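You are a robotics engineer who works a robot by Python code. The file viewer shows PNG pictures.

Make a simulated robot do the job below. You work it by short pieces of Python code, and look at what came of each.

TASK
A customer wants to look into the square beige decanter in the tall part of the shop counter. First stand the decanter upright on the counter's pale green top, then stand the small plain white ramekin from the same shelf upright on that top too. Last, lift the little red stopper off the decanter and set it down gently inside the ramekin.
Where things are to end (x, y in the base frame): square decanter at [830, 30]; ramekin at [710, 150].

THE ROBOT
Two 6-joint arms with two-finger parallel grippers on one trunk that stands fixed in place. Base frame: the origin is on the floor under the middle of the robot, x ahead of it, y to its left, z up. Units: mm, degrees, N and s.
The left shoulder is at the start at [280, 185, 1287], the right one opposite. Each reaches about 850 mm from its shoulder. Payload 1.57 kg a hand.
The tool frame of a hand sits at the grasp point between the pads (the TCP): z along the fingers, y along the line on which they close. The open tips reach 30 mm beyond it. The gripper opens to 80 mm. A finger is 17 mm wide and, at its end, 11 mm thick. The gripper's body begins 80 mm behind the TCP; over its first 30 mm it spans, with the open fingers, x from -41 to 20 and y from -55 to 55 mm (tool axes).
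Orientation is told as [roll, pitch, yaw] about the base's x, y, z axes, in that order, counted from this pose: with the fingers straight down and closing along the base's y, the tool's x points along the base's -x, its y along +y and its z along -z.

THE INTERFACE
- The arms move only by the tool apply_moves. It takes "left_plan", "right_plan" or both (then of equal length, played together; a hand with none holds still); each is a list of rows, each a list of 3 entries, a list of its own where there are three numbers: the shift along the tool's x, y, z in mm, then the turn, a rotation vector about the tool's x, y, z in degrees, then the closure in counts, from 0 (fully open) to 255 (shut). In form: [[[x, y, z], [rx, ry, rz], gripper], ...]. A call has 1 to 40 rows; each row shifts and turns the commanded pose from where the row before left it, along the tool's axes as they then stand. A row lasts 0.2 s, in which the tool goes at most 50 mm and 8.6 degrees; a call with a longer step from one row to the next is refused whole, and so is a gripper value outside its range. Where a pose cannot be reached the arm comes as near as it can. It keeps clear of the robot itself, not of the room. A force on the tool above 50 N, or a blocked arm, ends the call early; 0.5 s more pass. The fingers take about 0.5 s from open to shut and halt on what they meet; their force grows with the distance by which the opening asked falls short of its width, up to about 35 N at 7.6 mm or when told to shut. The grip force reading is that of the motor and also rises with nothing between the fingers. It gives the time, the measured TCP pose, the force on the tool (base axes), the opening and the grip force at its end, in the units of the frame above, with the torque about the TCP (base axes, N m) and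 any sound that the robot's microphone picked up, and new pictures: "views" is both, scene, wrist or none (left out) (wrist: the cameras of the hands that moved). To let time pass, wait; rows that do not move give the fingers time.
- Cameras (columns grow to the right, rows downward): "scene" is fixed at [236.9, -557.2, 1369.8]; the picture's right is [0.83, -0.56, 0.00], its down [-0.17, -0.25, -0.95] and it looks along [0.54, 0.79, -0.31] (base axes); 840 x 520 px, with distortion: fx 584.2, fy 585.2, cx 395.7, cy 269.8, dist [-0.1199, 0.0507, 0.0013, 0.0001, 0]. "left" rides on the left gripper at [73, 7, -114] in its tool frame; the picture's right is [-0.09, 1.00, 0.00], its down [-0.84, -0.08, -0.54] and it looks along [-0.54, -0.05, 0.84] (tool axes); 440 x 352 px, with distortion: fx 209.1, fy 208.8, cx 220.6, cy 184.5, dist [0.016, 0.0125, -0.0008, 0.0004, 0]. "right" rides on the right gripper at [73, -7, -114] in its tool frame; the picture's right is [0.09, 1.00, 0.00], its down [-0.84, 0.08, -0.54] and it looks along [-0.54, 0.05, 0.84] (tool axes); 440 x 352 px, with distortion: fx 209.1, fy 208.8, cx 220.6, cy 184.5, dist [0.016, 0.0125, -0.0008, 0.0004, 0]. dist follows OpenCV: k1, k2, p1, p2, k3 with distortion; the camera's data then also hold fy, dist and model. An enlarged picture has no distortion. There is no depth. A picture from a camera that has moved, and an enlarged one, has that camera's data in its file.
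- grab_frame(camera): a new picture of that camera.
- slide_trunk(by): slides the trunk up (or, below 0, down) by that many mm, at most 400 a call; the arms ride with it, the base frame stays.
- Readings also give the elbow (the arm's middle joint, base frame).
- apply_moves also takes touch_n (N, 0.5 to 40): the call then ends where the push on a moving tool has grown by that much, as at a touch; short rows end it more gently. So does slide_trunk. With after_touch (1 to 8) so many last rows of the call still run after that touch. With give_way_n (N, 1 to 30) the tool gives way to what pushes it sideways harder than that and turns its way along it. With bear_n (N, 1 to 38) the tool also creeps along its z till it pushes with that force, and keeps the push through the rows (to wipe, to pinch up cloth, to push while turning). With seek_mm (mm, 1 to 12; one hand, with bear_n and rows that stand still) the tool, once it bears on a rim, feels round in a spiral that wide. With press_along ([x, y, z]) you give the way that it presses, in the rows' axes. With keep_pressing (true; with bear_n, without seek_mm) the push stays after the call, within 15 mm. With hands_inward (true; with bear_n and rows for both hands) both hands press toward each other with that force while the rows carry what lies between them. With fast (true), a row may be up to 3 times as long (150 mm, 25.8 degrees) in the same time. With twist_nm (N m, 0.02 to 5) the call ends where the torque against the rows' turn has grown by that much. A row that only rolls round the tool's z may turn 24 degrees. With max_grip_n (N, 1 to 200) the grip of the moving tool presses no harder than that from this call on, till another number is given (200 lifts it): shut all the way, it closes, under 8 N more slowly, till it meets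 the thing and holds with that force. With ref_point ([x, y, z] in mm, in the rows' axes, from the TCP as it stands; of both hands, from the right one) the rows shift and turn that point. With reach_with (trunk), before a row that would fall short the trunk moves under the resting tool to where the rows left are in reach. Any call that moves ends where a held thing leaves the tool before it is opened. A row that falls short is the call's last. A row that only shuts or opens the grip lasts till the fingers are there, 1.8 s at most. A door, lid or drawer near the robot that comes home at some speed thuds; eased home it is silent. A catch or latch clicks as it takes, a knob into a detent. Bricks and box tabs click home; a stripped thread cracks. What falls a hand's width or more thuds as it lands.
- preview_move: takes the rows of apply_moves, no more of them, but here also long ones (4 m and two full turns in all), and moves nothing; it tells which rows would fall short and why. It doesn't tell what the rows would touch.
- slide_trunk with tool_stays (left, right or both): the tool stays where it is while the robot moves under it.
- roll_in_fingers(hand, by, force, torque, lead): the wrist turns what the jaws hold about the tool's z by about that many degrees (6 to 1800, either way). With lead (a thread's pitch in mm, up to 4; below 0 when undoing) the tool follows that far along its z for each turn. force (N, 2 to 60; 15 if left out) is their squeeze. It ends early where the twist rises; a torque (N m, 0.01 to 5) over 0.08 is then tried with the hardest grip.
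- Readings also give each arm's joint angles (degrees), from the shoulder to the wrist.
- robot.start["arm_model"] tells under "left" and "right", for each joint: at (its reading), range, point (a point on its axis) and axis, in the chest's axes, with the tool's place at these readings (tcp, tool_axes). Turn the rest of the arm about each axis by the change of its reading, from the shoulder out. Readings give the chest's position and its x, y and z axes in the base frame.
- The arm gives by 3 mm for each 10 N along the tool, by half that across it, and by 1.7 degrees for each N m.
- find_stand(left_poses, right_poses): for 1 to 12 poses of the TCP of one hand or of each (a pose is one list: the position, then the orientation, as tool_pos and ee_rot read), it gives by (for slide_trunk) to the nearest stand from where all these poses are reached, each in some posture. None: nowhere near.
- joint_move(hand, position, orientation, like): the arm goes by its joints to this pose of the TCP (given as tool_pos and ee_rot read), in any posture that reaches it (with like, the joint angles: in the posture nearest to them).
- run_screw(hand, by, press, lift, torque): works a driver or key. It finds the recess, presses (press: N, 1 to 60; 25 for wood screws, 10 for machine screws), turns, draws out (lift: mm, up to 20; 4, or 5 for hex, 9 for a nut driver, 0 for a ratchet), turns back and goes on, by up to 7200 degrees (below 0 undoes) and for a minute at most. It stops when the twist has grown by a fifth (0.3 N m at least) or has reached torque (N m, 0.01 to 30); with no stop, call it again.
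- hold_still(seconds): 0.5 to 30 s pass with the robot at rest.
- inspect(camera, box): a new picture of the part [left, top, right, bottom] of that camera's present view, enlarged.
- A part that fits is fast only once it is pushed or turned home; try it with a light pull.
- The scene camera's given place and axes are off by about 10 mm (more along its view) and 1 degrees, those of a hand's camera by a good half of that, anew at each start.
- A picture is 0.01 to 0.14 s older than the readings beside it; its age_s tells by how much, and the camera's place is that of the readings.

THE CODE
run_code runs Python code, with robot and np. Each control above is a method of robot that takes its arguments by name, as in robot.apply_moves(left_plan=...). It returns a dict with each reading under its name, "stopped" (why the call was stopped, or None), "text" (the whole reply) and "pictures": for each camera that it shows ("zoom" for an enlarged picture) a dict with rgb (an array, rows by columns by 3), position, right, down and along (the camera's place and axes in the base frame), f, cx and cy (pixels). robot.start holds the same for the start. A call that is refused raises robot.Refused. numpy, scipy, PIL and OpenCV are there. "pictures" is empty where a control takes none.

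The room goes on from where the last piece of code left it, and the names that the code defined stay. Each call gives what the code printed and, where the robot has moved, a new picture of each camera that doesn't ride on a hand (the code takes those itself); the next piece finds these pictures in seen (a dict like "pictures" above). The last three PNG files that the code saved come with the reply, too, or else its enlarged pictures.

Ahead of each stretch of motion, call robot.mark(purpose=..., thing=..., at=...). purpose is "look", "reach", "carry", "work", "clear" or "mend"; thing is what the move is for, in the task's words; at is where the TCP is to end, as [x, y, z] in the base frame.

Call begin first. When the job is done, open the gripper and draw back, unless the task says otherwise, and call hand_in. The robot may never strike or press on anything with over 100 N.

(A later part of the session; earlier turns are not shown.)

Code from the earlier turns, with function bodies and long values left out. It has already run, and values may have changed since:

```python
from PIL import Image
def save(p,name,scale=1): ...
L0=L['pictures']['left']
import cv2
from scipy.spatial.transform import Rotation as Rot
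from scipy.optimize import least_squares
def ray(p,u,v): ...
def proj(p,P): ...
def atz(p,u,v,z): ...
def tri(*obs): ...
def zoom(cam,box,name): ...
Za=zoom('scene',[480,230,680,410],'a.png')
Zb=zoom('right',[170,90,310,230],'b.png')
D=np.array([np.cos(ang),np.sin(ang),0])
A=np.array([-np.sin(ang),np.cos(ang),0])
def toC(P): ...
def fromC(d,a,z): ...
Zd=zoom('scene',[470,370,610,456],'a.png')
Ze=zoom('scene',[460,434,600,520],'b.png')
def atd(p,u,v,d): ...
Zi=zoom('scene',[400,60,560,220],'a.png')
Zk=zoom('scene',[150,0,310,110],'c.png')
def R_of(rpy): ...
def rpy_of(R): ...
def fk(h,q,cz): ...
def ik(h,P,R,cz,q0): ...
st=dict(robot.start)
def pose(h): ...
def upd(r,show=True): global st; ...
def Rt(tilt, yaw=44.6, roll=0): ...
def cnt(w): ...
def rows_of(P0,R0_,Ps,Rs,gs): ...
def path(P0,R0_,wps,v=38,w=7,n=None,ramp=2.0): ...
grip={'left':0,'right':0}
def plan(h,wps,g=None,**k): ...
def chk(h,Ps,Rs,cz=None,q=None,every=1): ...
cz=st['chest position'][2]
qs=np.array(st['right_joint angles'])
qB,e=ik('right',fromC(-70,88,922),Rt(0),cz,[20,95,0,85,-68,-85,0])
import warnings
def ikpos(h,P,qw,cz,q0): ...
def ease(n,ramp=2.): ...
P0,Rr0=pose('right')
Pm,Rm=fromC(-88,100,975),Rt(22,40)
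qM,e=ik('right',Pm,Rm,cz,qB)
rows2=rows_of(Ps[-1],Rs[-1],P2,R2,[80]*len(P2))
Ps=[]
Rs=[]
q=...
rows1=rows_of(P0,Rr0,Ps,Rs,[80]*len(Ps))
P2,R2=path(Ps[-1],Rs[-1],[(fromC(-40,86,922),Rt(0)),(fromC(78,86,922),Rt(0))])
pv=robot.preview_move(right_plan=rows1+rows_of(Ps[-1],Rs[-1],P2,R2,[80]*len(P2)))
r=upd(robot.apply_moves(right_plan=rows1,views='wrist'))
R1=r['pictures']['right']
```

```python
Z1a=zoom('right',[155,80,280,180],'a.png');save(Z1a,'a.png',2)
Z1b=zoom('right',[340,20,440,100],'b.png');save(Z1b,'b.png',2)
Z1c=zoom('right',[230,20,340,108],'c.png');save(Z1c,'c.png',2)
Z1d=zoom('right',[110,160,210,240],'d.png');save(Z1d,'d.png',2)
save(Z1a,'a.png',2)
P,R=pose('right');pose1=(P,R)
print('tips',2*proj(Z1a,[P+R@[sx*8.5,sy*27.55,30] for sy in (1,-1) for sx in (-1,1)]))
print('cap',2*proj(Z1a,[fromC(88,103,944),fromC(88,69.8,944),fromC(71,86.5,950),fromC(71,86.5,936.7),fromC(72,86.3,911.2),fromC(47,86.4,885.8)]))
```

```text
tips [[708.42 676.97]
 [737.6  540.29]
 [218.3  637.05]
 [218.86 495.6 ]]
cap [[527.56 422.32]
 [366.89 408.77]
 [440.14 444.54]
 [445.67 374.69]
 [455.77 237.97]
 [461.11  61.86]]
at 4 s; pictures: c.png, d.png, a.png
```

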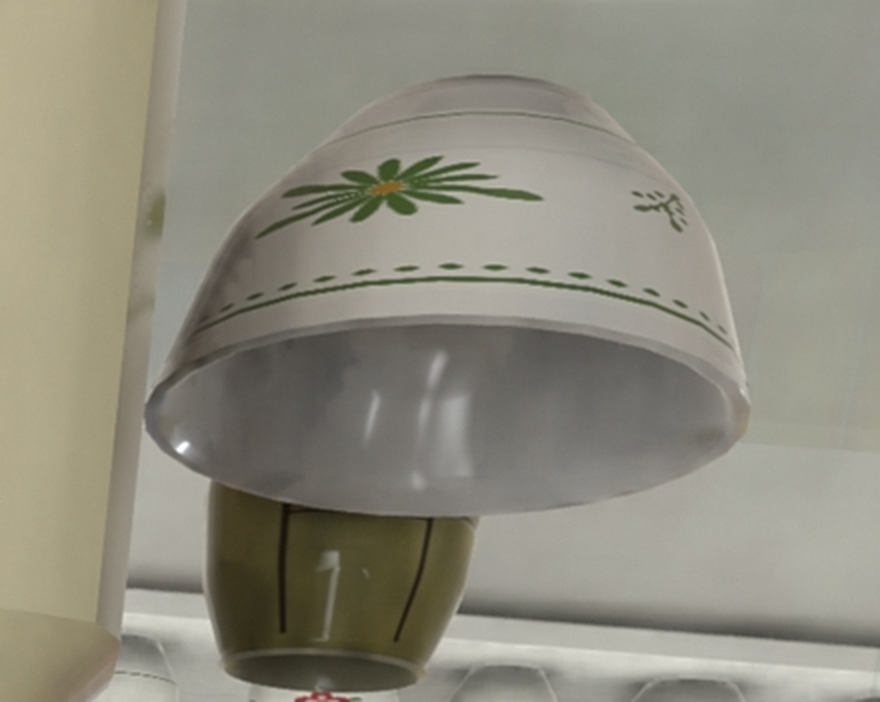

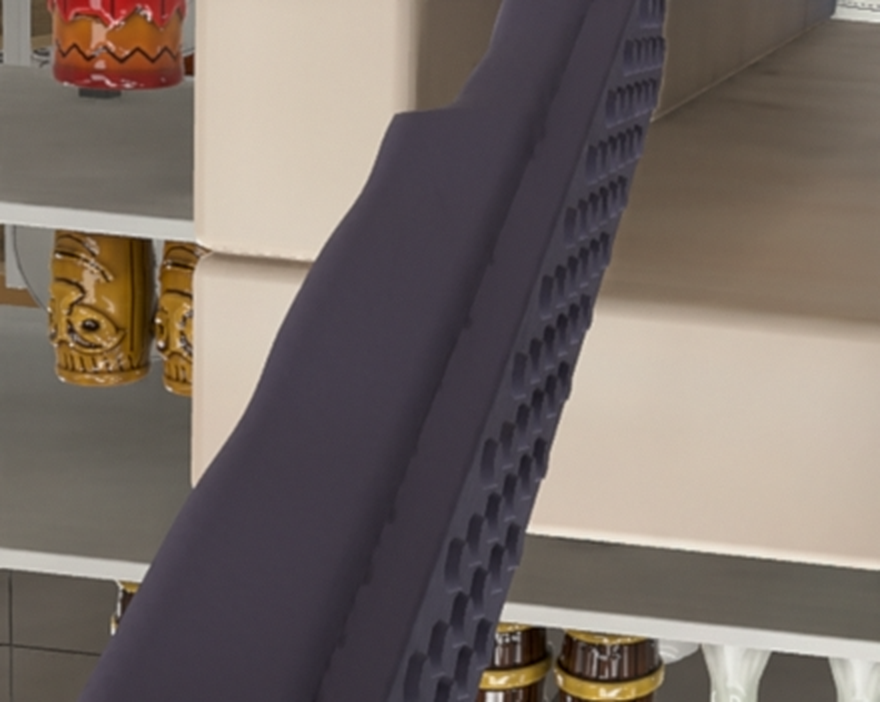

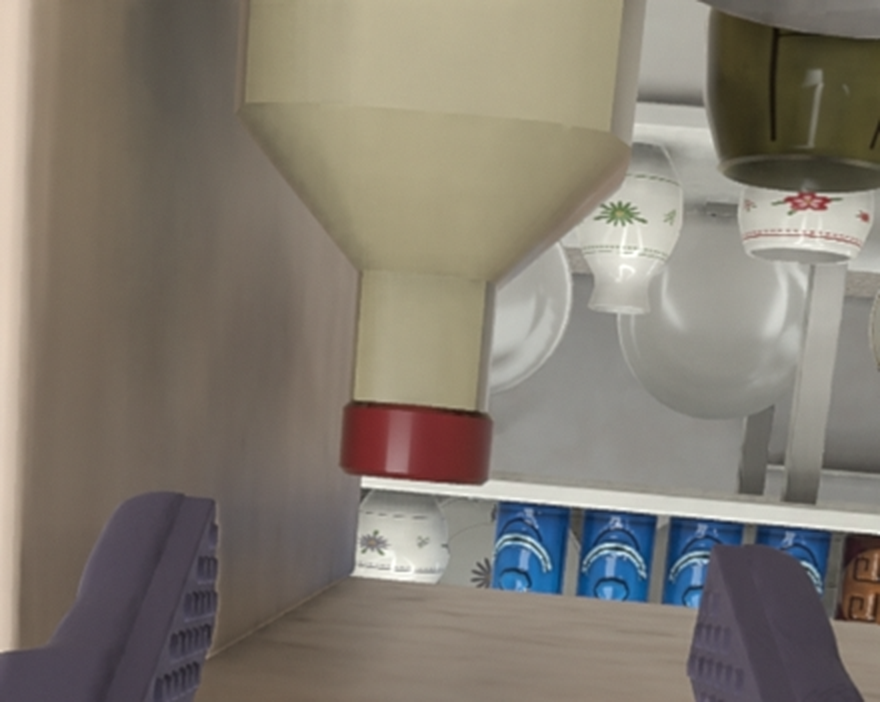

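View /workdir/runs/start0/b.png

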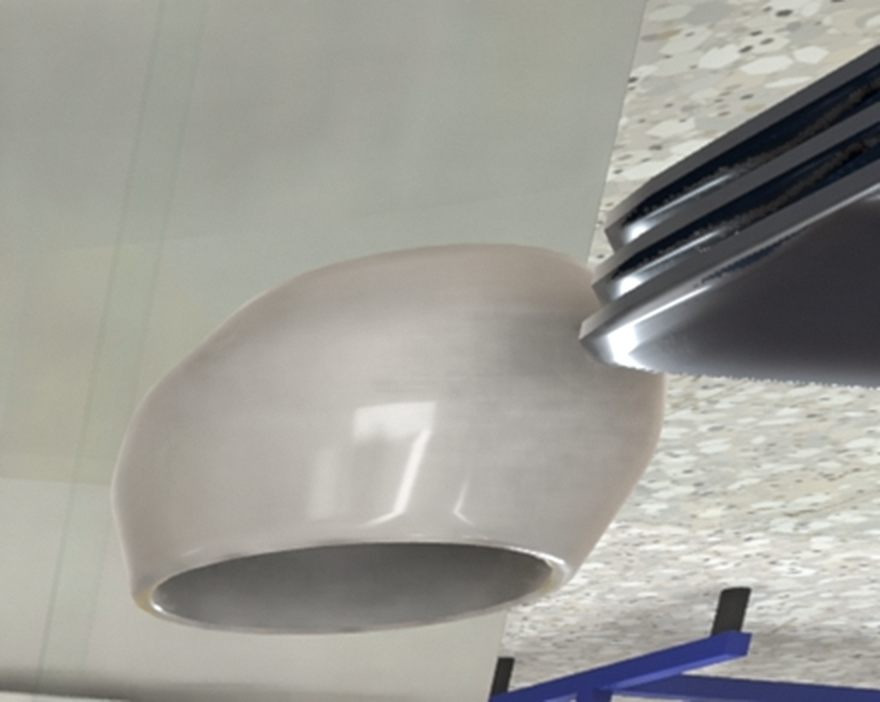

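```python
cal={'s':np.zeros(6),'r':np.zeros(6),'l':np.zeros(6)}
def fix(p,c,x=None):
    x=cal[c] if x is None else x
    M=np.array([p['right'],p['down'],p['along']]).T
    M2=M@Rot.from_rotvec(np.radians(x[3:])).as_matrix()
    q={k:v for k,v in p.items()};q['position']=p['position']+M@x[:3];q['right'],q['down'],q['along']=M2.T
    return q
t0=np.array(robot.start['right_tool_pos']);tl0=np.array(robot.start['left_tool_pos'])
P,R=pose1
known=[ # point, cam, picture, u, v, sigma mm
 (P+R@[8.5,-27.55,30],'r',Z1a,215/2,499/2,.6),(P+R@[8.5,27.55,30],'r',Z1a,716/2,545/2,.8),
 (t0+[8.5,40,-30],'s',Zi,312,410,1),(t0+[-8.5,40,-30],'s',Zi,270,414,1),(t0+[-8.5,-40,-30],'s',Zi,463,461,1),
 (tl0+[8.5,40,-30],'s',Zk,377,442,1.5),(tl0+[-8.5,40,-30],'s',Zk,329,443,1.5),(tl0+[-8.5,-40,-30],'s',Zk,409,447,1.5),
 (tl0+[-8.5,-39.8,-30],'l',L0,346/2,304/2,.8),(tl0+[-8.5,39.8,-30],'l',L0,576/2,283/2,.8)]
feat={'green':[('s',Za,462,338),('r',Zb,171,307)],
 'woodtop':[('s',Za,515,372),('r',Zb,139,299),('l',L0,68,220)],
 'woodbot':[('s',Za,507,437),('r',Zb,141,280),('r',Z1d,198/2,251/2)],
 'farwood':[('s',Za,405,80),('l',L0,385/2,558/2)],
 'decfr':[('s',Ze,525,482),('r',Zb,201,167)],
 'capft':[('s',Zd,398,120),('r',Z1a,415/2,478/2)],
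 'capfb':[('s',Zd,396,168),('r',Z1a,419/2,404/2)],
 'neckl':[('s',Zd,338,248),('r',Z1a,486/2,281/2)],
 'neckr':[('s',Zd,439,259),('r',Z1a,364/2,270/2)],
 'shl':[('s',Zd,245,374),('r',Z1a,611/2,132/2)],
 'shr':[('s',Zd,523,404),('r',Z1a,247/2,102/2)],
 'flower':[('s',Ze,96,97),('r',Z1c,387/2,188/2)],
}
def bundle():
    names=list(feat)
    X0=[tri(*[(fix(p,c),u,v) for c,p,u,v in feat[n]])[0] for n in names]
    def res1(X,c,p,u,v,cs):
        q=fix(p,c,cs[c]);o,d=ray(q,u,v);w=X-o;e=w-d*(w@d);return np.array([e@q['right'],e@q['down'],e@q['along']]),np.linalg.norm(w)
    def f(x):
        cs={'s':x[:6],'r':x[6:12],'l':x[12:18]};out=[x[:6]/[7,7,12,.7,.7,.7],x[6:12]/[3.5,3.5,6,.4,.4,.4],x[12:18]/[3.5,3.5,6,.4,.4,.4]]
        for X,c,p,u,v,s in known: out.append(res1(X,c,p,u,v,cs)[0]/s)
        for i,n in enumerate(names):
            for c,p,u,v in feat[n]:
                e,L=res1(x[18+3*i:21+3*i],c,p,u,v,cs);out.append(e/np.hypot(.7,L*(.002+1/p['f'])))
        return np.concatenate(out)
    s=least_squares(f,np.r_[cal['s'],cal['r'],cal['l'],np.ravel(X0)],loss='soft_l1');x=s.x
    cal.update(s=x[:6],r=x[6:12],l=x[12:18]);print(cal,'cost',s.cost)
    out={n:x[18+3*i:21+3*i] for i,n in enumerate(names)}
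    for n in names: print(n,toC(out[n]),[round(float(np.linalg.norm(res1(out[n],c,p,u,v,cal)[0])),1) for c,p,u,v in feat[n]])
    print('known',[round(float(np.linalg.norm(res1(X,c,p,u,v,cal)[0])),1) for X,c,p,u,v,s in known])
    return out
X=bundle()
d0=toC(X['woodbot'])[0]
print('wall inner',toC(atd(fix(Z1d,'r'),417/2,50/2,d0)),toC(atd(fix(Zd,'s'),697,80,d0)))
```

```text
{'s': array([ 5.6 , -4.97, 14.27, -0.39,  0.1 , -0.19]), 'r': array([ 1.4 , -0.27, -6.16, -0.29, -0.03,  0.02]), 'l': array([-6.96,  2.34, 10.54, -0.37, -0.22, -0.11])} cost 7.5420291989324335
green [  26.94   17.13 1045.43] [0.0, 0.0]
woodtop [   2.08   -1.67 1042.41] [0.6, 0.1, 4.0]
woodbot [   5.15   -2.82 1009.3 ] [0.3, 0.8, 0.2]
farwood [ 436.99    2.23 1045.14] [0.2, 0.6]
decfr [ 49.26  50.74 754.43] [1.6, 2.7]
capft [ 65.41  83.58 956.75] [0.1, 0.0]
capfb [ 67.45  83.05 942.5 ] [0.3, 0.1]
neckl [ 68.08  94.35 918.35] [0.4, 0.1]
neckr [ 68.3   70.51 918.12] [0.0, 0.0]
shl [ 46.49 114.92 893.93] [0.6, 0.2]
shr [ 48.02  50.09 893.34] [0.3, 0.1]
flower [145.64 166.83 789.08] [1.3, 0.5]
known [0.1, 0.3, 1.2, 0.3, 0.6, 0.5, 0.2, 0.9, 0.2, 0.4]
wall inner [  5.15  26.13 979.91] [   5.15   26.3  1007.1 ]
at 4 s; pictures: none, as the robot has not moved
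```

```python
rows,Ps,Rs=plan('right',[(fromC(-30,86,936),Rt(5,44)),(fromC(25,82.5,929),Rt(0))],v=30,w=6)
chk('right',Ps,Rs)
r=upd(robot.apply_moves(right_plan=rows,views='wrist'))
R2p=r['pictures']['right'];save(R2p,'r.png',2);pose2=pose('right')
Z2a=zoom('right',[145,140,295,260],'a.png');save(Z2a,'a.png',2)
print(2*proj(fix(Z2a,'r'),[X[n] for n in ('capft','capfb','neckl','neckr','shl','shr')]))
```

```text
0 [-85. 100. 972.] [ 23.  74.   0. 121. -59. -77. -13.] 0.0 wr [-295.  115. 1051.] el [-280.   78. 1342.]
1 [-73.  95. 959.] [ 22.  79.   0. 115. -61. -80. -12.] 0.0 wr [-288.  107. 1022.] el [-275.   76. 1314.]
2 [-53.  90. 945.] [ 21.  85.   0. 106. -62. -84. -10.] 0.0 wr [-274.   97.  987.] el [-266.   79. 1280.]
3 [-31.  86. 936.] [ 18.  90.   0.  97. -62. -88.  -7.] 0.0 wr [-255.   89.  957.] el [-254.   87. 1251.]
4 [ -3.  84. 931.] [ 15.  93.   0.  91. -59. -90.  -3.] 0.0 wr [-228.   85.  940.] el [-237.   99. 1234.]
5 [ 18.  83. 929.] [ 12.  95.   0.  86. -56. -90.  -1.] 0.0 wr [-207.   83.  931.] el [-224.  109. 1223.]
6 [ 25.  82. 929.] [ 11.  95.   0.  85. -56. -90.   0.] 0.0 wr [-200.   82.  929.] el [-220.  112. 1220.]
stopped None t 5.8 chest [280.0, -0.4, 1286.5]
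left [527.3, 304.6, 1381.2] C [ 116.62  554.35 1381.2 ] [0.0, 0.0, 0.0] F [-0.2, -0.3, -0.2] T [-0.03, 0.02, 0.0] w 79.6 0.0 [25.8, -9.4, 0.0, 108.4, 0.0, 81.0, -25.8]
right [793.5, -95.8, 927.0] C [ 25.02  82.34 927.  ] [-53.3, -89.6, 98.2] F [0.5, -0.7, -0.3] T [0.0, -0.03, 0.03] w 55.1 0.2 [11.0, 95.7, 0.0, 83.8, -55.8, -89.6, 0.2]
[[ 433.97  287.14]
 [ 439.08  201.85]
 [ 534.22   59.34]
 [ 366.62   42.42]
 [ 748.34  -43.44]
 [ 193.85 -104.67]]
at 6 s; pictures: scene, r.png, a.png
```

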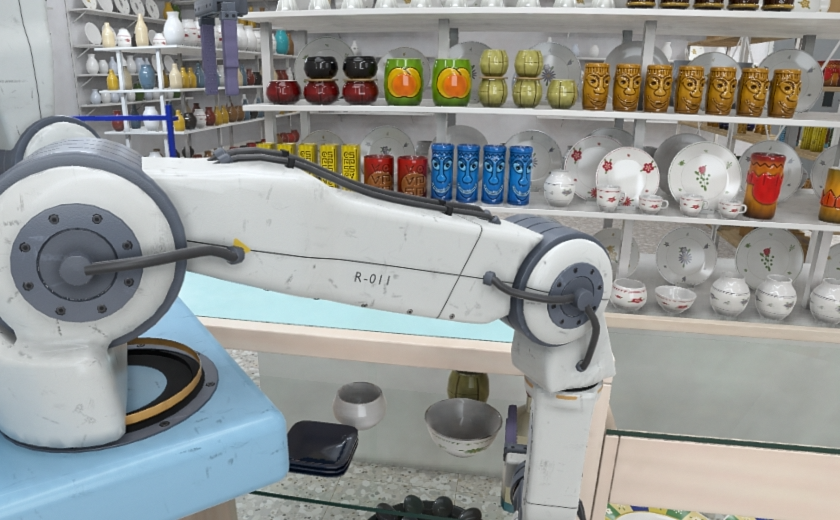

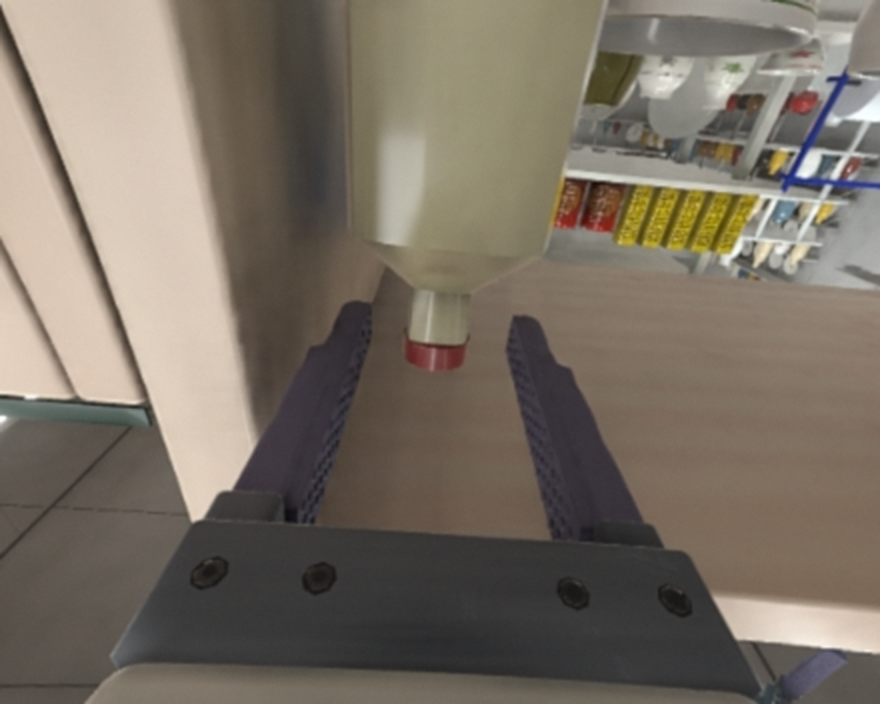

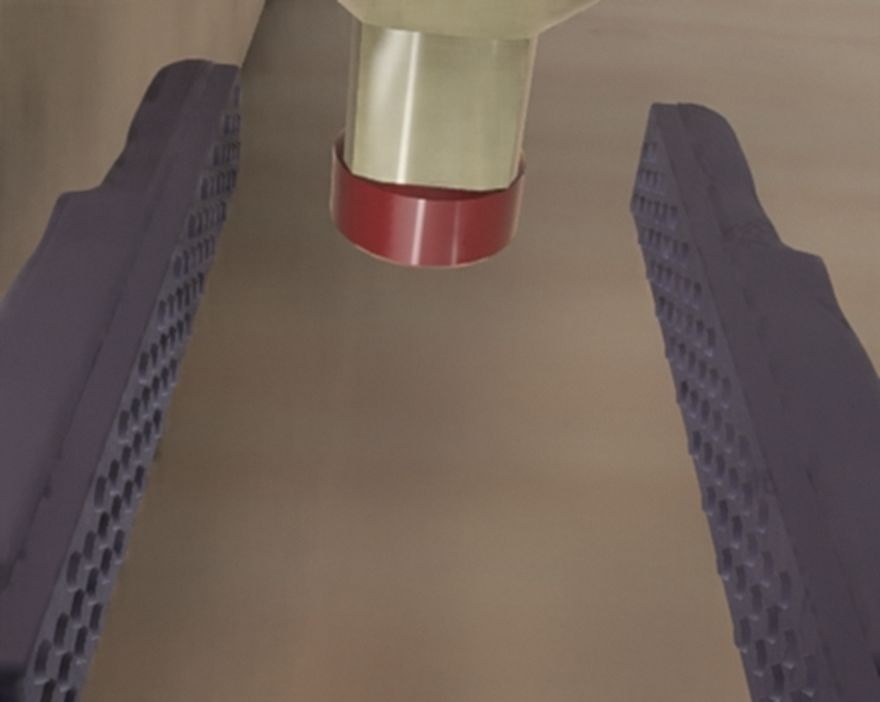

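```python
feat['capft'].append(('r',Z2a,420/2,266/2));feat['capfb'].append(('r',Z2a,426/2,198/2))
feat['neckl'].append(('r',Z2a,529/2,39/2));feat['neckr'].append(('r',Z2a,361/2,24/2))
feat['shl'].append(('r',R2p,543/2,256/2));feat['shr'].append(('r',R2p,366/2,239/2))
feat['ntl']=[('s',Zd,344,160),('r',Z1a,477/2,410/2),('r',Z2a,510/2,190/2)]
feat['ntr']=[('s',Zd,447,169),('r',Z1a,357/2,400/2),('r',Z2a,353/2,175/2)]
X=bundle()
```

```text
{'s': array([ 5.76, -3.59, 15.61, -0.23,  0.12, -0.33]), 'r': array([ 1.75, -0.38, -6.7 , -0.35, -0.11, -0.13]), 'l': array([-6.83,  2.12, 10.4 , -0.46, -0.27, -0.1 ])} cost 11.346555561175123
green [  26.18   17.47 1047.3 ] [0.2, 0.2]
woodtop [   1.65   -1.39 1044.1 ] [0.7, 0.2, 4.1]
woodbot [   5.61   -3.21 1009.99] [1.0, 1.1, 0.2]
farwood [ 436.13    2.59 1047.84] [0.4, 1.2]
decfr [ 47.31  50.69 759.15] [1.8, 2.9]
capft [ 70.83  82.15 956.73] [1.1, 0.9, 0.8]
capfb [ 69.4   81.84 942.98] [0.6, 1.0, 0.7]
neckl [ 73.54  93.85 917.62] [0.4, 0.3, 0.1]
neckr [ 73.38  69.49 917.56] [0.4, 0.2, 0.1]
shl [ 52.17 114.79 892.59] [0.3, 0.2, 0.2]
shr [ 52.15  50.05 892.7 ] [1.1, 1.0, 2.8]
flower [153.21 167.1  785.94] [0.4, 0.1]
ntl [ 72.8   94.23 942.54] [0.4, 0.2, 0.1]
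ntr [ 73.5   69.79 942.61] [0.4, 0.2, 0.2]
known [0.1, 0.3, 1.1, 0.2, 0.6, 0.6, 0.2, 0.9, 0.2, 0.4]
at 6 s; pictures: none, as the robot has not moved
```

```python
rows,Ps,Rs=plan('right',[(fromC(75,82,929.5),Rt(0))],v=18,w=6)
rows+= [[[0,0,0],[0,0,0],80]]
r=upd(robot.apply_moves(right_plan=rows,views='wrist'))
R3p=r['pictures']['right'];save(R3p,'r.png',2)
c=toC(st['right_tool_pos'])
assert abs(c[2]-929.5)<1.6 and abs(c[1]-82)<2 and not r['stopped']
r=upd(robot.apply_moves(right_plan=[[[0,0,0],[0,0,0],g] for g in (120,150,175,255)],views='wrist'));grip['right']=255
save(r['pictures']['right'],'r2.png',2)
Z3a=zoom('right',[145,180,295,300],'a.png');save(Z3a,'a.png',2)
```

```text
stopped None t 7.2 chest [280.0, -0.4, 1286.5]
left [527.3, 304.6, 1381.2] C [ 116.62  554.35 1381.2 ] [0.0, 0.0, 0.0] F [-0.1, 0.8, 0.0] T [0.0, -0.01, 0.01] w 79.6 0.1 [25.8, -9.4, 0.0, 108.4, 0.0, 81.0, -25.8]
right [830.5, -61.1, 929.7] C [ 75.73  81.07 929.7 ] [134.1, -89.5, -89.8] F [-0.8, 0.1, -0.1] T [0.01, 0.02, 0.0] w 55.1 0.0 [4.9, 96.4, 0.0, 77.4, -49.3, -86.2, 5.0]
stopped None t 9.1 chest [280.0, -0.4, 1286.5]
left [527.2, 304.7, 1381.2] C [ 116.62  554.49 1381.2 ] [0.0, 0.0, 0.0] F [-0.4, -0.1, 0.2] T [-0.04, -0.04, 0.01] w 79.6 0.1 [25.8, -9.4, 0.0, 108.4, 0.0, 81.0, -25.8]
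right [829.9, -60.4, 931.2] C [ 75.8   81.99 931.2 ] [135.0, -89.6, -90.9] F [0.2, -0.4, 0.0] T [0.0, 0.01, 0.02] w 27.7 34.4 [4.9, 96.3, 0.0, 77.5, -49.3, -86.1, 5.0]
at 9 s; pictures: scene, r.png, r2.png, a.png
```

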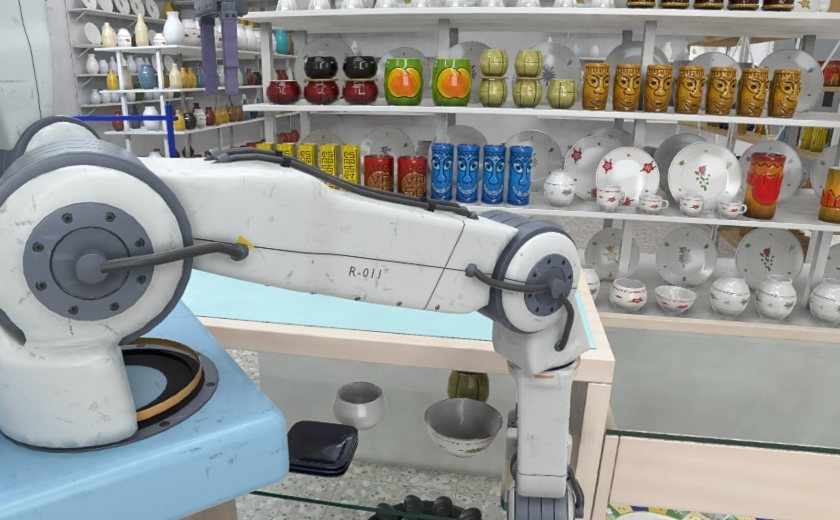

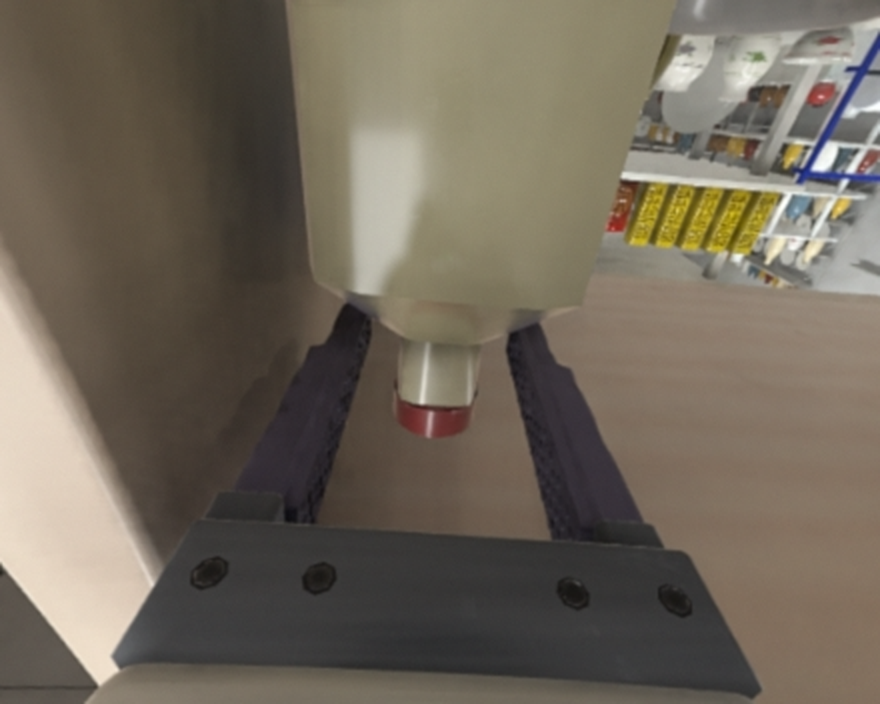

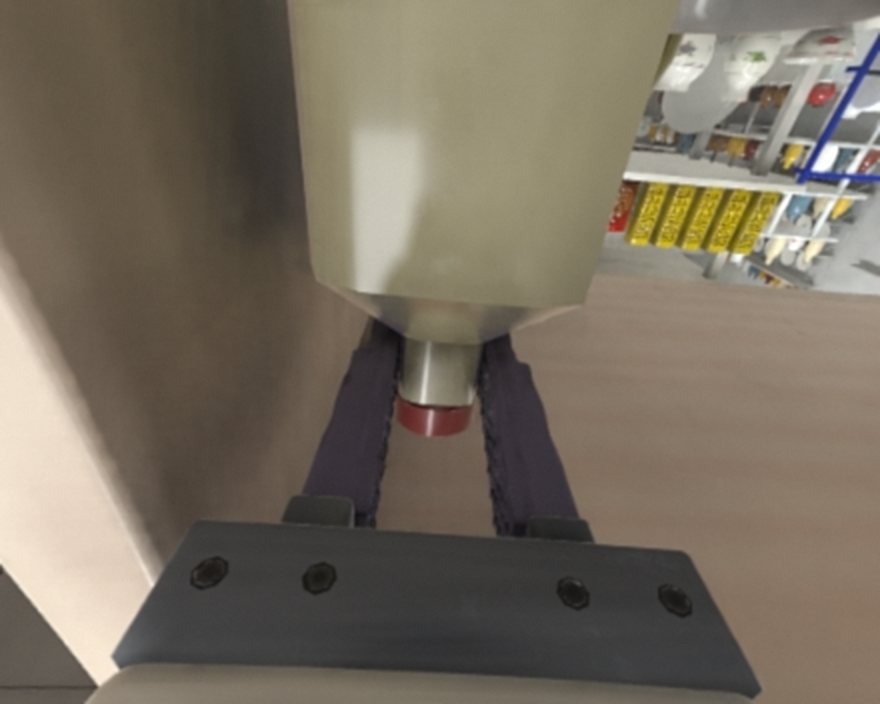

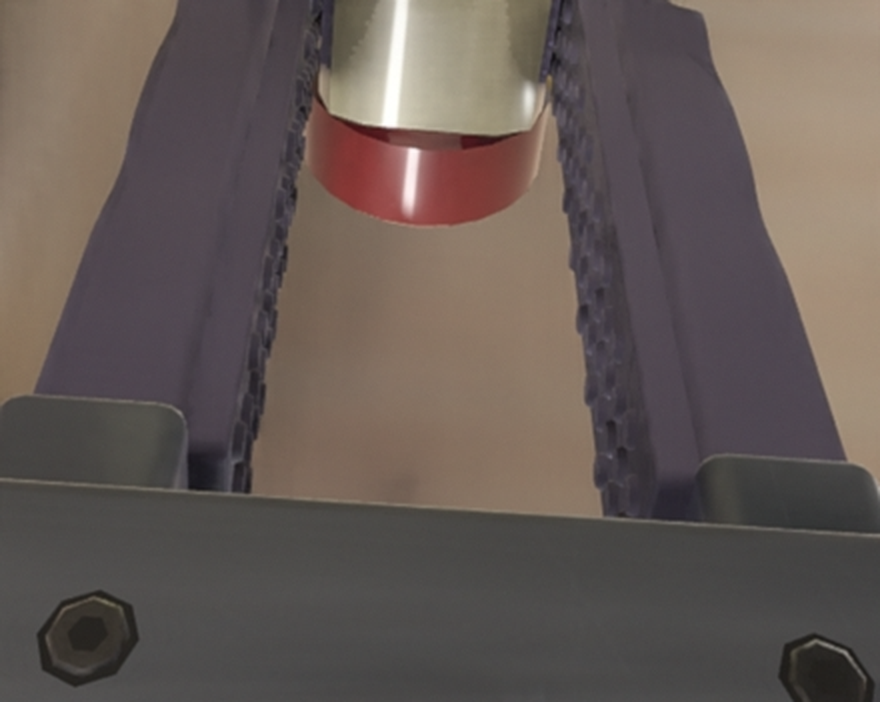

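```python
Pg,Rg=pose('right')
tgt=toC([830,30,0]);print(tgt)
wp1=[(fromC(73,84,944),Rt(0)),(fromC(20,90,948),Rt(0)),(fromC(-80,98,955),Rt(0))]
rows,Ps,Rs=plan('right',wp1,v=22,ramp=3);q=chk('right',Ps,Rs)
wp2=[(fromC(-90,102,1030),Rt(0)),(fromC(-84,112,1215),Rt(0)),(fromC(-40,120,1254),Rt(0)),(fromC(100,143,1250),Rt(0)),(fromC(tgt[0]-10.5,tgt[1],1234),Rt(0))]
P2,R2=path(Ps[-1],Rs[-1],wp2,v=32,ramp=3);chk('right',P2,R2,q=q)
pv=robot.preview_move(right_plan=rows+rows_of(Ps[-1],Rs[-1],P2,R2,[255]*len(P2)));print(pv['text'])
robot.mark(purpose='carry',thing='square beige decanter',at=fromC(tgt[0]-10.5,tgt[1],1222).round().tolist())
r=upd(robot.apply_moves(right_plan=rows,views='wrist'));save(r['pictures']['right'],'r.png',2)
```

```text
[139.34 146.29   0.  ]
0 [ 76.  82. 935.] [  5.  95.   0.  79. -49. -86.   5.] 0.0 wr [-149.   84.  934.] el [-192.  134. 1220.]
1 [ 73.  84. 944.] [  5.  93.   0.  81. -50. -87.   4.] 0.0 wr [-152.   84.  944.] el [-192.  131. 1231.]
2 [ 55.  87. 946.] [  7.  93.   0.  85. -51. -88.   2.] 0.0 wr [-170.   87.  946.] el [-199.  124. 1236.]
3 [ 35.  89. 947.] [  9.  92.   0.  88. -54. -90.  -0.] 0.0 wr [-190.   89.  947.] el [-210.  115. 1239.]
4 [ 14.  91. 948.] [ 12.  92.   0.  91. -56. -92.  -3.] 0.0 wr [-211.   91.  948.] el [-222.  107. 1242.]
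5 [ -7.  92. 950.] [ 14.  91.   0.  94. -59. -93.  -5.] 0.0 wr [-232.   92.  950.] el [-235.   98. 1244.]
6 [-28.  94. 951.] [ 18.  91.   0.  97. -62. -94.  -7.] 0.0 wr [-253.   94.  951.] el [-250.   89. 1245.]
7 [-49.  96. 953.] [ 21.  91.   0.  99. -66. -94.  -9.] 0.0 wr [-274.   96.  953.] el [-267.   81. 1246.]
8 [-66.  97. 954.] [ 24.  91.   0. 101. -69. -94. -11.] 0.0 wr [-291.   97.  954.] el [-282.   74. 1247.]
9 [-77.  98. 955.] [ 25.  91.   0. 102. -70. -94. -12.] 0.0 wr [-302.   98.  955.] el [-292.   71. 1247.]
10 [-80.  98. 955.] [ 26.  91.   0. 102. -71. -94. -12.] 0.0 wr [-305.   98.  955.] el [-295.   69. 1247.]
0 [-81.  98. 960.] [ 26.  90.   0. 103. -71. -94. -12.] 0.0 wr [-306.   98.  960.] el [-296.   69. 1252.]
1 [-84.  99. 975.] [ 27.  87.   0. 106. -72. -94. -13.] 0.0 wr [-309.   99.  975.] el [-298.   67. 1267.]
2 [ -88.  100. 1001.] [ 27.  83.   0. 111. -72. -94. -14.] 0.0 wr [-313.  100. 1001.] el [-301.   65. 1292.]
3 [ -90.  102. 1032.] [ 28.  77.   0. 117. -73. -94. -14.] 0.0 wr [-315.  102. 1032.] el [-304.   66. 1323.]
4 [ -90.  104. 1063.] [ 28.  72.   0. 122. -73. -94. -13.] 0.0 wr [-315.  104. 1063.] el [-304.   71. 1355.]
5 [ -89.  105. 1095.] [ 27.  66.   0. 126. -72. -94. -12.] 0.0 wr [-314.  105. 1095.] el [-306.   80. 1387.]
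6 [ -89.  106. 1126.] [ 27.  60.   0. 130. -72. -93.  -9.] 0.0 wr [-314.  106. 1126.] el [-309.   91. 1419.]
7 [ -88.  108. 1157.] [ 27.  54.   0. 133. -72. -92.  -7.] 0.0 wr [-313.  108. 1157.] el [-312.  107. 1451.]
8 [ -86.  110. 1188.] [ 26.  48.   0. 136. -71. -91.  -3.] 0.0 wr [-311.  110. 1188.] el [-317.  126. 1481.]
9 [ -83.  112. 1219.] [ 26.  41.   0. 138. -70. -90.   1.] 0.0 wr [-308.  112. 1219.] el [-322.  150. 1510.]
10 [ -64.  116. 1243.] [ 22.  36.   0. 138. -67. -88.   5.] 0.0 wr [-289.  116. 1243.] el [-314.  174. 1530.]
11 [ -36.  121. 1254.] [ 17.  35.   0. 137. -61. -86.   8.] 0.0 wr [-261.  121. 1254.] el [-299.  190. 1537.]
12 [  -5.  126. 1254.] [ 11.  35.   0. 134. -56. -84.   9.] 0.0 wr [-230.  126. 1254.] el [-280.  198. 1534.]
13 [  25.  131. 1253.] [  6.  36.   0. 131. -51. -82.  10.] 0.0 wr [-200.  131. 1253.] el [-262.  207. 1530.]
14 [  56.  137. 1252.] [  1.  38.   0. 128. -47. -80.  11.] 0.0 wr [-169.  137. 1252.] el [-245.  215. 1525.]
15 [  87.  141. 1251.] [ -3.  39.   0. 123. -43. -77.  12.] 0.0 wr [-138.  141. 1251.] el [-228.  222. 1518.]
16 [ 112.  144. 1246.] [ -6.  41.   0. 119. -41. -75.  12.] 0.0 wr [-113.  144. 1246.] el [-214.  226. 1510.]
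17 [ 125.  146. 1237.] [ -7.  44.   0. 117. -39. -75.  12.] 0.0 wr [-100.  146. 1237.] el [-204.  225. 1500.]
18 [ 129.  146. 1234.] [ -7.  44.   0. 116. -39. -75.  12.] 0.0 wr [ -96.  146. 1234.] el [-200.  225. 1497.]
every row is in reach
stopped None t 11.8 chest [280.0, -0.4, 1286.5]
left [527.3, 304.6, 1381.2] C [ 116.62  554.35 1381.2 ] [0.0, 0.0, 0.0] F [0.2, -0.4, -0.6] T [0.02, 0.01, 0.0] w 79.6 0.2 [25.8, -9.3, 0.0, 108.4, 0.0, 81.0, -25.8]
right [709.0, -160.1, 954.0] C [-80.29  95.89 954.  ] [-88.7, -89.9, 133.4] F [-1.2, -0.1, 0.1] T [0.01, 0.0, -0.01] w 30.3 35.5 [26.4, 90.9, 0.0, 101.4, -71.6, -93.9, -11.8]
at 12 s; pictures: scene, r.png
```

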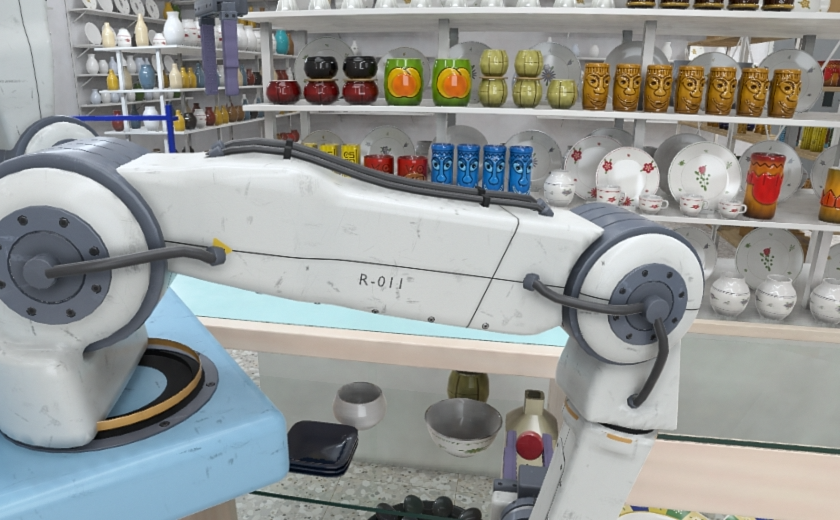

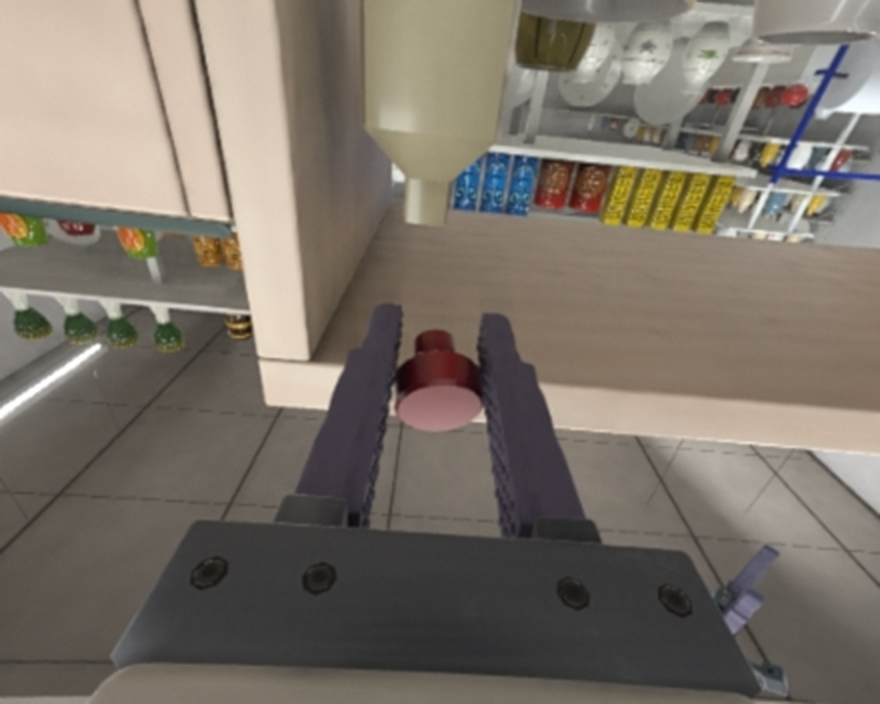

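```python
R4p=r['pictures']['right'];pose4=pose('right')
Z4a=zoom('right',[170,145,270,225],'a.png');save(Z4a,'a.png',2)
Z4b=zoom('right',[160,30,280,126],'b.png');save(Z4b,'b.png',2)
Z4c=zoom('scene',[450,375,610,475],'c.png')
print(2*proj(fix(Z4b,'r'),[X[n] for n in ('ntl','ntr','neckl','neckr','shl','shr')]))
print(proj(fix(Z4c,'s'),[X[n] for n in ('ntl','ntr','neckl','neckr','shl','shr')]))
P,R=pose4
print('tips scene',proj(fix(Z4c,'s'),[P+R@[sx*8.5,sy*15.15,30] for sy in (1,-1) for sx in (-1,1)]))
print('tips hand',2*proj(fix(Z4a,'r'),[P+R@[sx*8.5,sy*15.15,30] for sy in (1,-1) for sx in (-1,1)]))
print(r['text'])
```

```text
[[431.51 580.36]
 [289.52 565.58]
 [443.26 422.57]
 [294.09 406.63]
 [605.25 273.97]
 [152.28 224.31]]
[[404.12 111.84]
 [492.09 119.47]
 [398.75 187.  ]
 [485.61 196.82]
 [318.45 295.4 ]
 [552.62 322.08]]
tips scene [[350.54 287.94]
 [345.72 347.56]
 [477.85 302.19]
 [472.05 362.18]]
tips hand [[581.2  255.84]
 [606.97  92.53]
 [260.48 229.28]
 [268.22  62.86]]
time_s: 11.8
left_tool_pos: [527.3, 304.6, 1381.2]
left_ee_rot: [0.0, 0.0, 0.0]
left_ft_force: [0.2, -0.4, -0.6]
left_torque: [0.02, 0.01, 0.0]
left_grip_width: 79.6
left_grip_force: 0.2
left_joint angles: [25.8, -9.3, 0.0, 108.4, 0.0, 81.0, -25.8]
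left_elbow: [262.1, 176.2, 1617.3]
right_tool_pos: [709.0, -160.1, 954.0]
right_ee_rot: [-88.7, -89.9, 133.4]
right_ft_force: [-1.2, -0.1, 0.1]
right_torque: [0.01, 0.0, -0.01]
right_grip_width: 30.3
right_grip_force: 35.5
right_joint angles: [26.4, 90.9, 0.0, 101.4, -71.6, -93.9, -11.8]
right_elbow: [574.6, -333.2, 1246.4]
right joints allow a turn about the tool's z of: [180.0, -160.0]
trunk travel left (down, up): [-882.0, 108.0]
chest position: [280.0, -0.4, 1286.5]
chest axes: [[1.0, 0.0, -0.0001], [0.0, 1.0, 0.0], [0.0001, 0.0, 1.0]]
at 12 s; pictures: a.png, b.png, c.png
```

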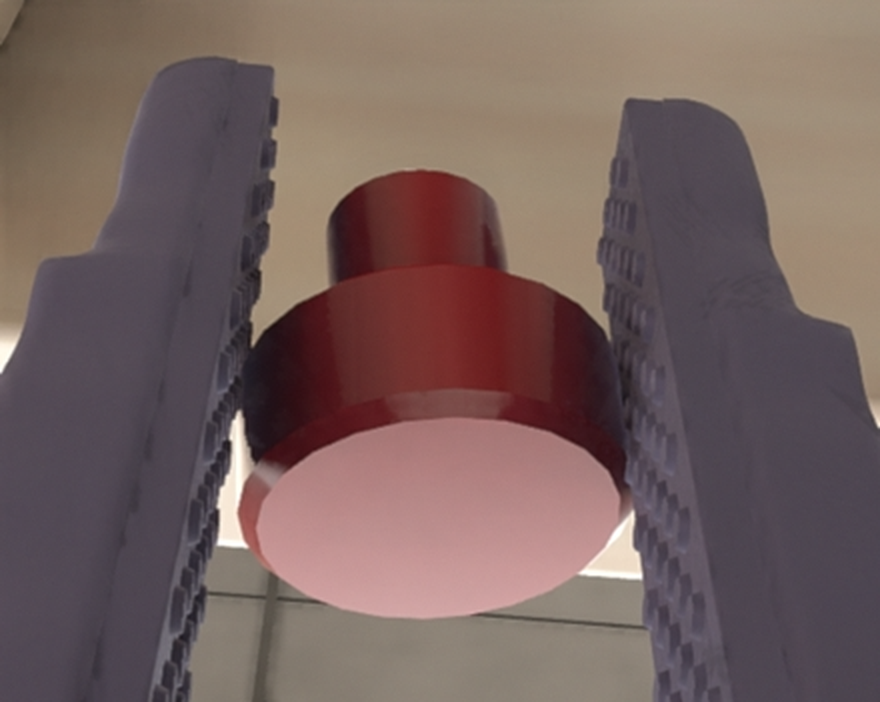

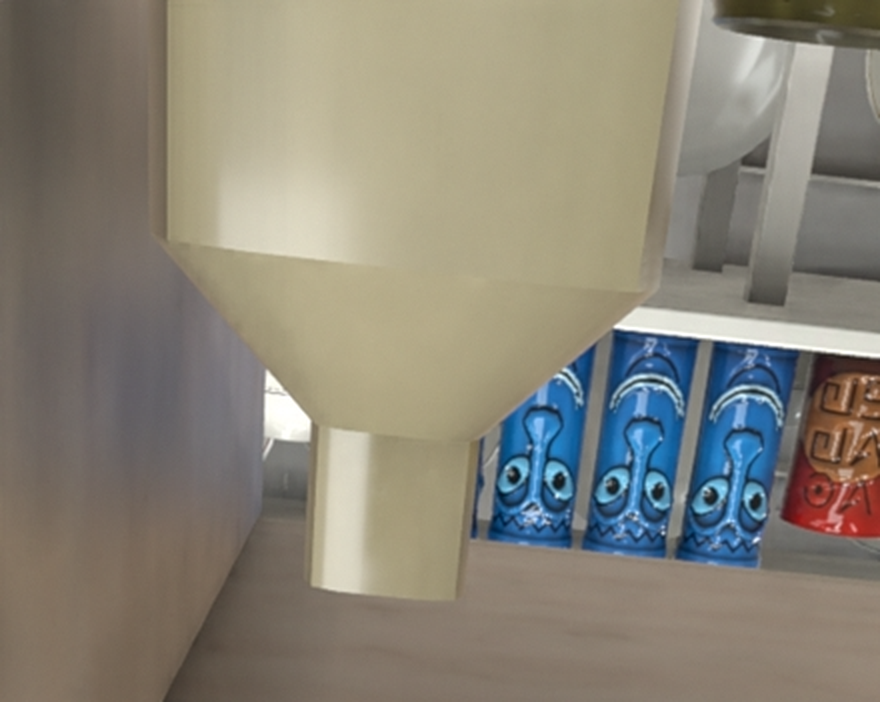

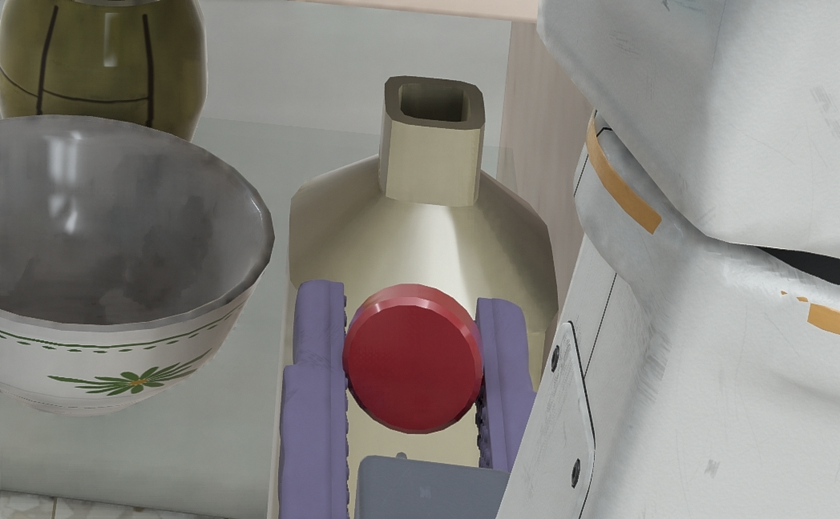

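```python
P,R=pose4
known+= [(P+R@[-8.5,15.15,30],'s',Z4c,344,283,.7),(P+R@[-8.5,-15.15,30],'s',Z4c,478,298,.7),
         (P+R@[8.5,15.15,30],'r',Z4a,618/2,98/2,.8),(P+R@[8.5,-15.15,30],'r',Z4a,280/2,67/2,.8)]
feat['ntl2']=[('s',Z4c,391,121),('r',Z4b,454/2,600/2)]
feat['ntr2']=[('s',Z4c,479,127),('r',Z4b,312/2,586/2)]
feat['neckl2']=[('s',Z4c,386,197),('r',Z4b,468/2,442/2)]
feat['neckr2']=[('s',Z4c,473,205),('r',Z4b,318/2,425/2)]
feat['woodbot'].append(('r',R4p,258/2,358/2));feat['woodtop'].append(('r',R4p,265/2,406/2))
feat['wallin']=[('s',Zd,697,76),('r',R4p,310/2,361/2)]
X=bundle()
def circ(c,ax,r,n=180):
    ax=ax/np.linalg.norm(ax);e1=np.cross(ax,[0.3,0.9,0.1]);e1/=np.linalg.norm(e1);e2=np.cross(ax,e1);t=np.linspace(0,2*np.pi,n)
    return c+r*(np.outer(np.cos(t),e1)+np.outer(np.sin(t),e2))
def cdist(p,C,pts):
    uv=proj(p,C);a=uv[:-1];b=uv[1:];out=[]
    for q in np.array(pts,float):
        t=np.clip(((q-a)*(b-a)).sum(1)/(((b-a)**2).sum(1)+1e-12),0,1);out.append(np.linalg.norm(a+t[:,None]*(b-a)-q,axis=1).min())
    return np.array(out)*np.linalg.norm(C.mean(0)-p['position'])/p['f']
pa=fix(Z4a,'r');pc=fix(Z4c,'s')
def f(x):
    c=P+R@x[:3];ax=R@np.array([np.sin(x[3]),x[4],np.cos(x[3])]);ax/=np.linalg.norm(ax);rt,rc,hc,rp,hp=x[5:10]
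    return np.r_[cdist(pa,circ(c,ax,rt),np.array([(257,530),(300,455),(450,418),(580,448),(621,505),(560,583),(430,618),(310,593)])/2),
      cdist(pa,circ(c+2*ax,ax,rc),np.array([(237,515),(300,430),(450,389),(570,415)])/2),
      cdist(pa,circ(c+hc*ax,ax,rc),np.array([(270,325),(330,286),(440,265),(540,284),(600,330)])/2),
      cdist(pa,circ(c+hp*ax,ax,rp),np.array([(329,222),(355,189),(420,170),(470,182),(497,210)])/2),
      cdist(pc,circ(c,ax,rt),[(350,370),(372,320),(412,306),(455,322),(474,370),(455,417),(412,433),(368,414)]),(rp-9)*.5,(hc-16)*.5]
s=least_squares(f,[-8,0,-3,.5,0,14.5,16.5,16,9,34]);print(s.x,np.degrees(s.x[3]),np.abs(s.fun).max())
xs=s.x;axs=np.array([np.sin(xs[3]),xs[4],np.cos(xs[3])]);print('cap bottom centre',xs[:3]+axs*xs[7],'plug end',xs[:3]+axs*xs[9])
```

```text
{'s': array([ 5.08, -3.76, 13.98, -0.28,  0.18, -0.31]), 'r': array([ 1.47, -0.08, -7.65, -0.22, -0.19, -0.12]), 'l': array([-6.72,  2.16, 10.36, -0.45, -0.31, -0.09])} cost 14.225478497015324
green [  25.14   16.91 1046.94] [0.3, 0.3]
woodtop [   0.59   -2.03 1043.73] [0.8, 0.3, 3.9, 0.1]
woodbot [   3.79   -3.39 1009.9 ] [1.1, 0.8, 0.7, 1.5]
farwood [ 436.27    1.37 1047.04] [0.4, 1.2]
decfr [ 45.42  50.29 758.96] [1.9, 3.3]
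capft [ 70.11  81.48 956.21] [1.2, 0.9, 0.7]
capfb [ 68.64  81.19 942.45] [0.5, 0.9, 0.7]
neckl [ 72.7   93.2  917.06] [0.5, 0.3, 0.1]
neckr [ 72.54  68.83 917.  ] [0.4, 0.2, 0.1]
shl [ 51.22 114.18 892.09] [0.3, 0.3, 0.2]
shr [ 51.18  49.38 892.16] [1.1, 1.1, 2.9]
flower [152.39 166.43 785.15] [0.4, 0.2]
ntl [ 72.05  93.57 942.  ] [0.5, 0.3, 0.1]
ntr [ 72.73  69.11 942.06] [0.4, 0.2, 0.1]
ntl2 [ 64.56  97.45 942.79] [0.0, 0.0]
ntr2 [ 65.74  73.39 943.1 ] [0.2, 0.1]
neckl2 [ 64.63  97.18 918.1 ] [0.1, 0.0]
neckr2 [ 65.51  73.1  918.04] [0.3, 0.1]
wallin [   2.99   26.32 1010.09] [0.4, 0.3]
known [0.8, 0.1, 1.1, 0.1, 0.8, 0.5, 0.2, 0.8, 0.2, 0.4, 1.2, 0.5, 0.6, 0.5]
[-11.41   1.31  -7.31   0.51  -0.09  14.58  16.26  25.36  10.77  35.44] 29.035835600797164 5.24979103705355
cap bottom centre [ 0.9  -0.96 14.86] plug end [ 5.79 -1.86 23.68]
at 12 s; pictures: none, as the robot has not moved
```

```python
best=None
for x0 in (-12,-6,0):
  for z0 in (-8,0,6):
    s=least_squares(f,[x0,0,z0,.38,0,14.5,16.5,15,8.2,32],loss='soft_l1')
    if best is None or s.cost<best.cost: best=s
s=best;xs=s.x;print(xs,np.degrees(xs[3]),s.fun.round(1))
axs=np.array([np.sin(xs[3]),xs[4],np.cos(xs[3])]);print('cap bottom centre',xs[:3]+axs*xs[7],'plug end',xs[:3]+axs*xs[9])
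def overlay(p,curves,name,scale=1):
    im=cv2.resize(p['rgb'],None,fx=scale,fy=scale,interpolation=cv2.INTER_CUBIC).copy()
    for C in curves: cv2.polylines(im,[(proj(p,C)*scale).round().astype(np.int32)],False,(0,255,0),1,cv2.LINE_AA)
    Image.fromarray(im).save(name)
c=P+R@xs[:3];ax=R@axs
cur=[circ(c,ax,xs[5]),circ(c+2*ax,ax,xs[6]),circ(c+xs[7]*ax,ax,xs[6]),circ(c+xs[9]*ax,ax,xs[8])]
overlay(pa,cur,'a.png',2);overlay(pc,cur,'c.png')
```

```text
[-12.09   1.37  -7.84   0.33  -0.1   14.39  15.19  14.07   7.88  30.55] 18.921982606041308 [ 0.4  0.3  0.1  0.1  0.1  0.1  0.1  0.2  0.4  0.2  0.1  0.   0.1  0.1
  0.1  0.1  0.1  0.1  0.   0.1  0.   0.3  0.4  0.5  0.2  0.9  0.3  0.3
  0.3  0.5 -0.6 -1. ]
cap bottom centre [-7.53  0.02  5.47] plug end [-2.19 -1.57 21.06]
at 12 s; pictures: a.png, c.png
```

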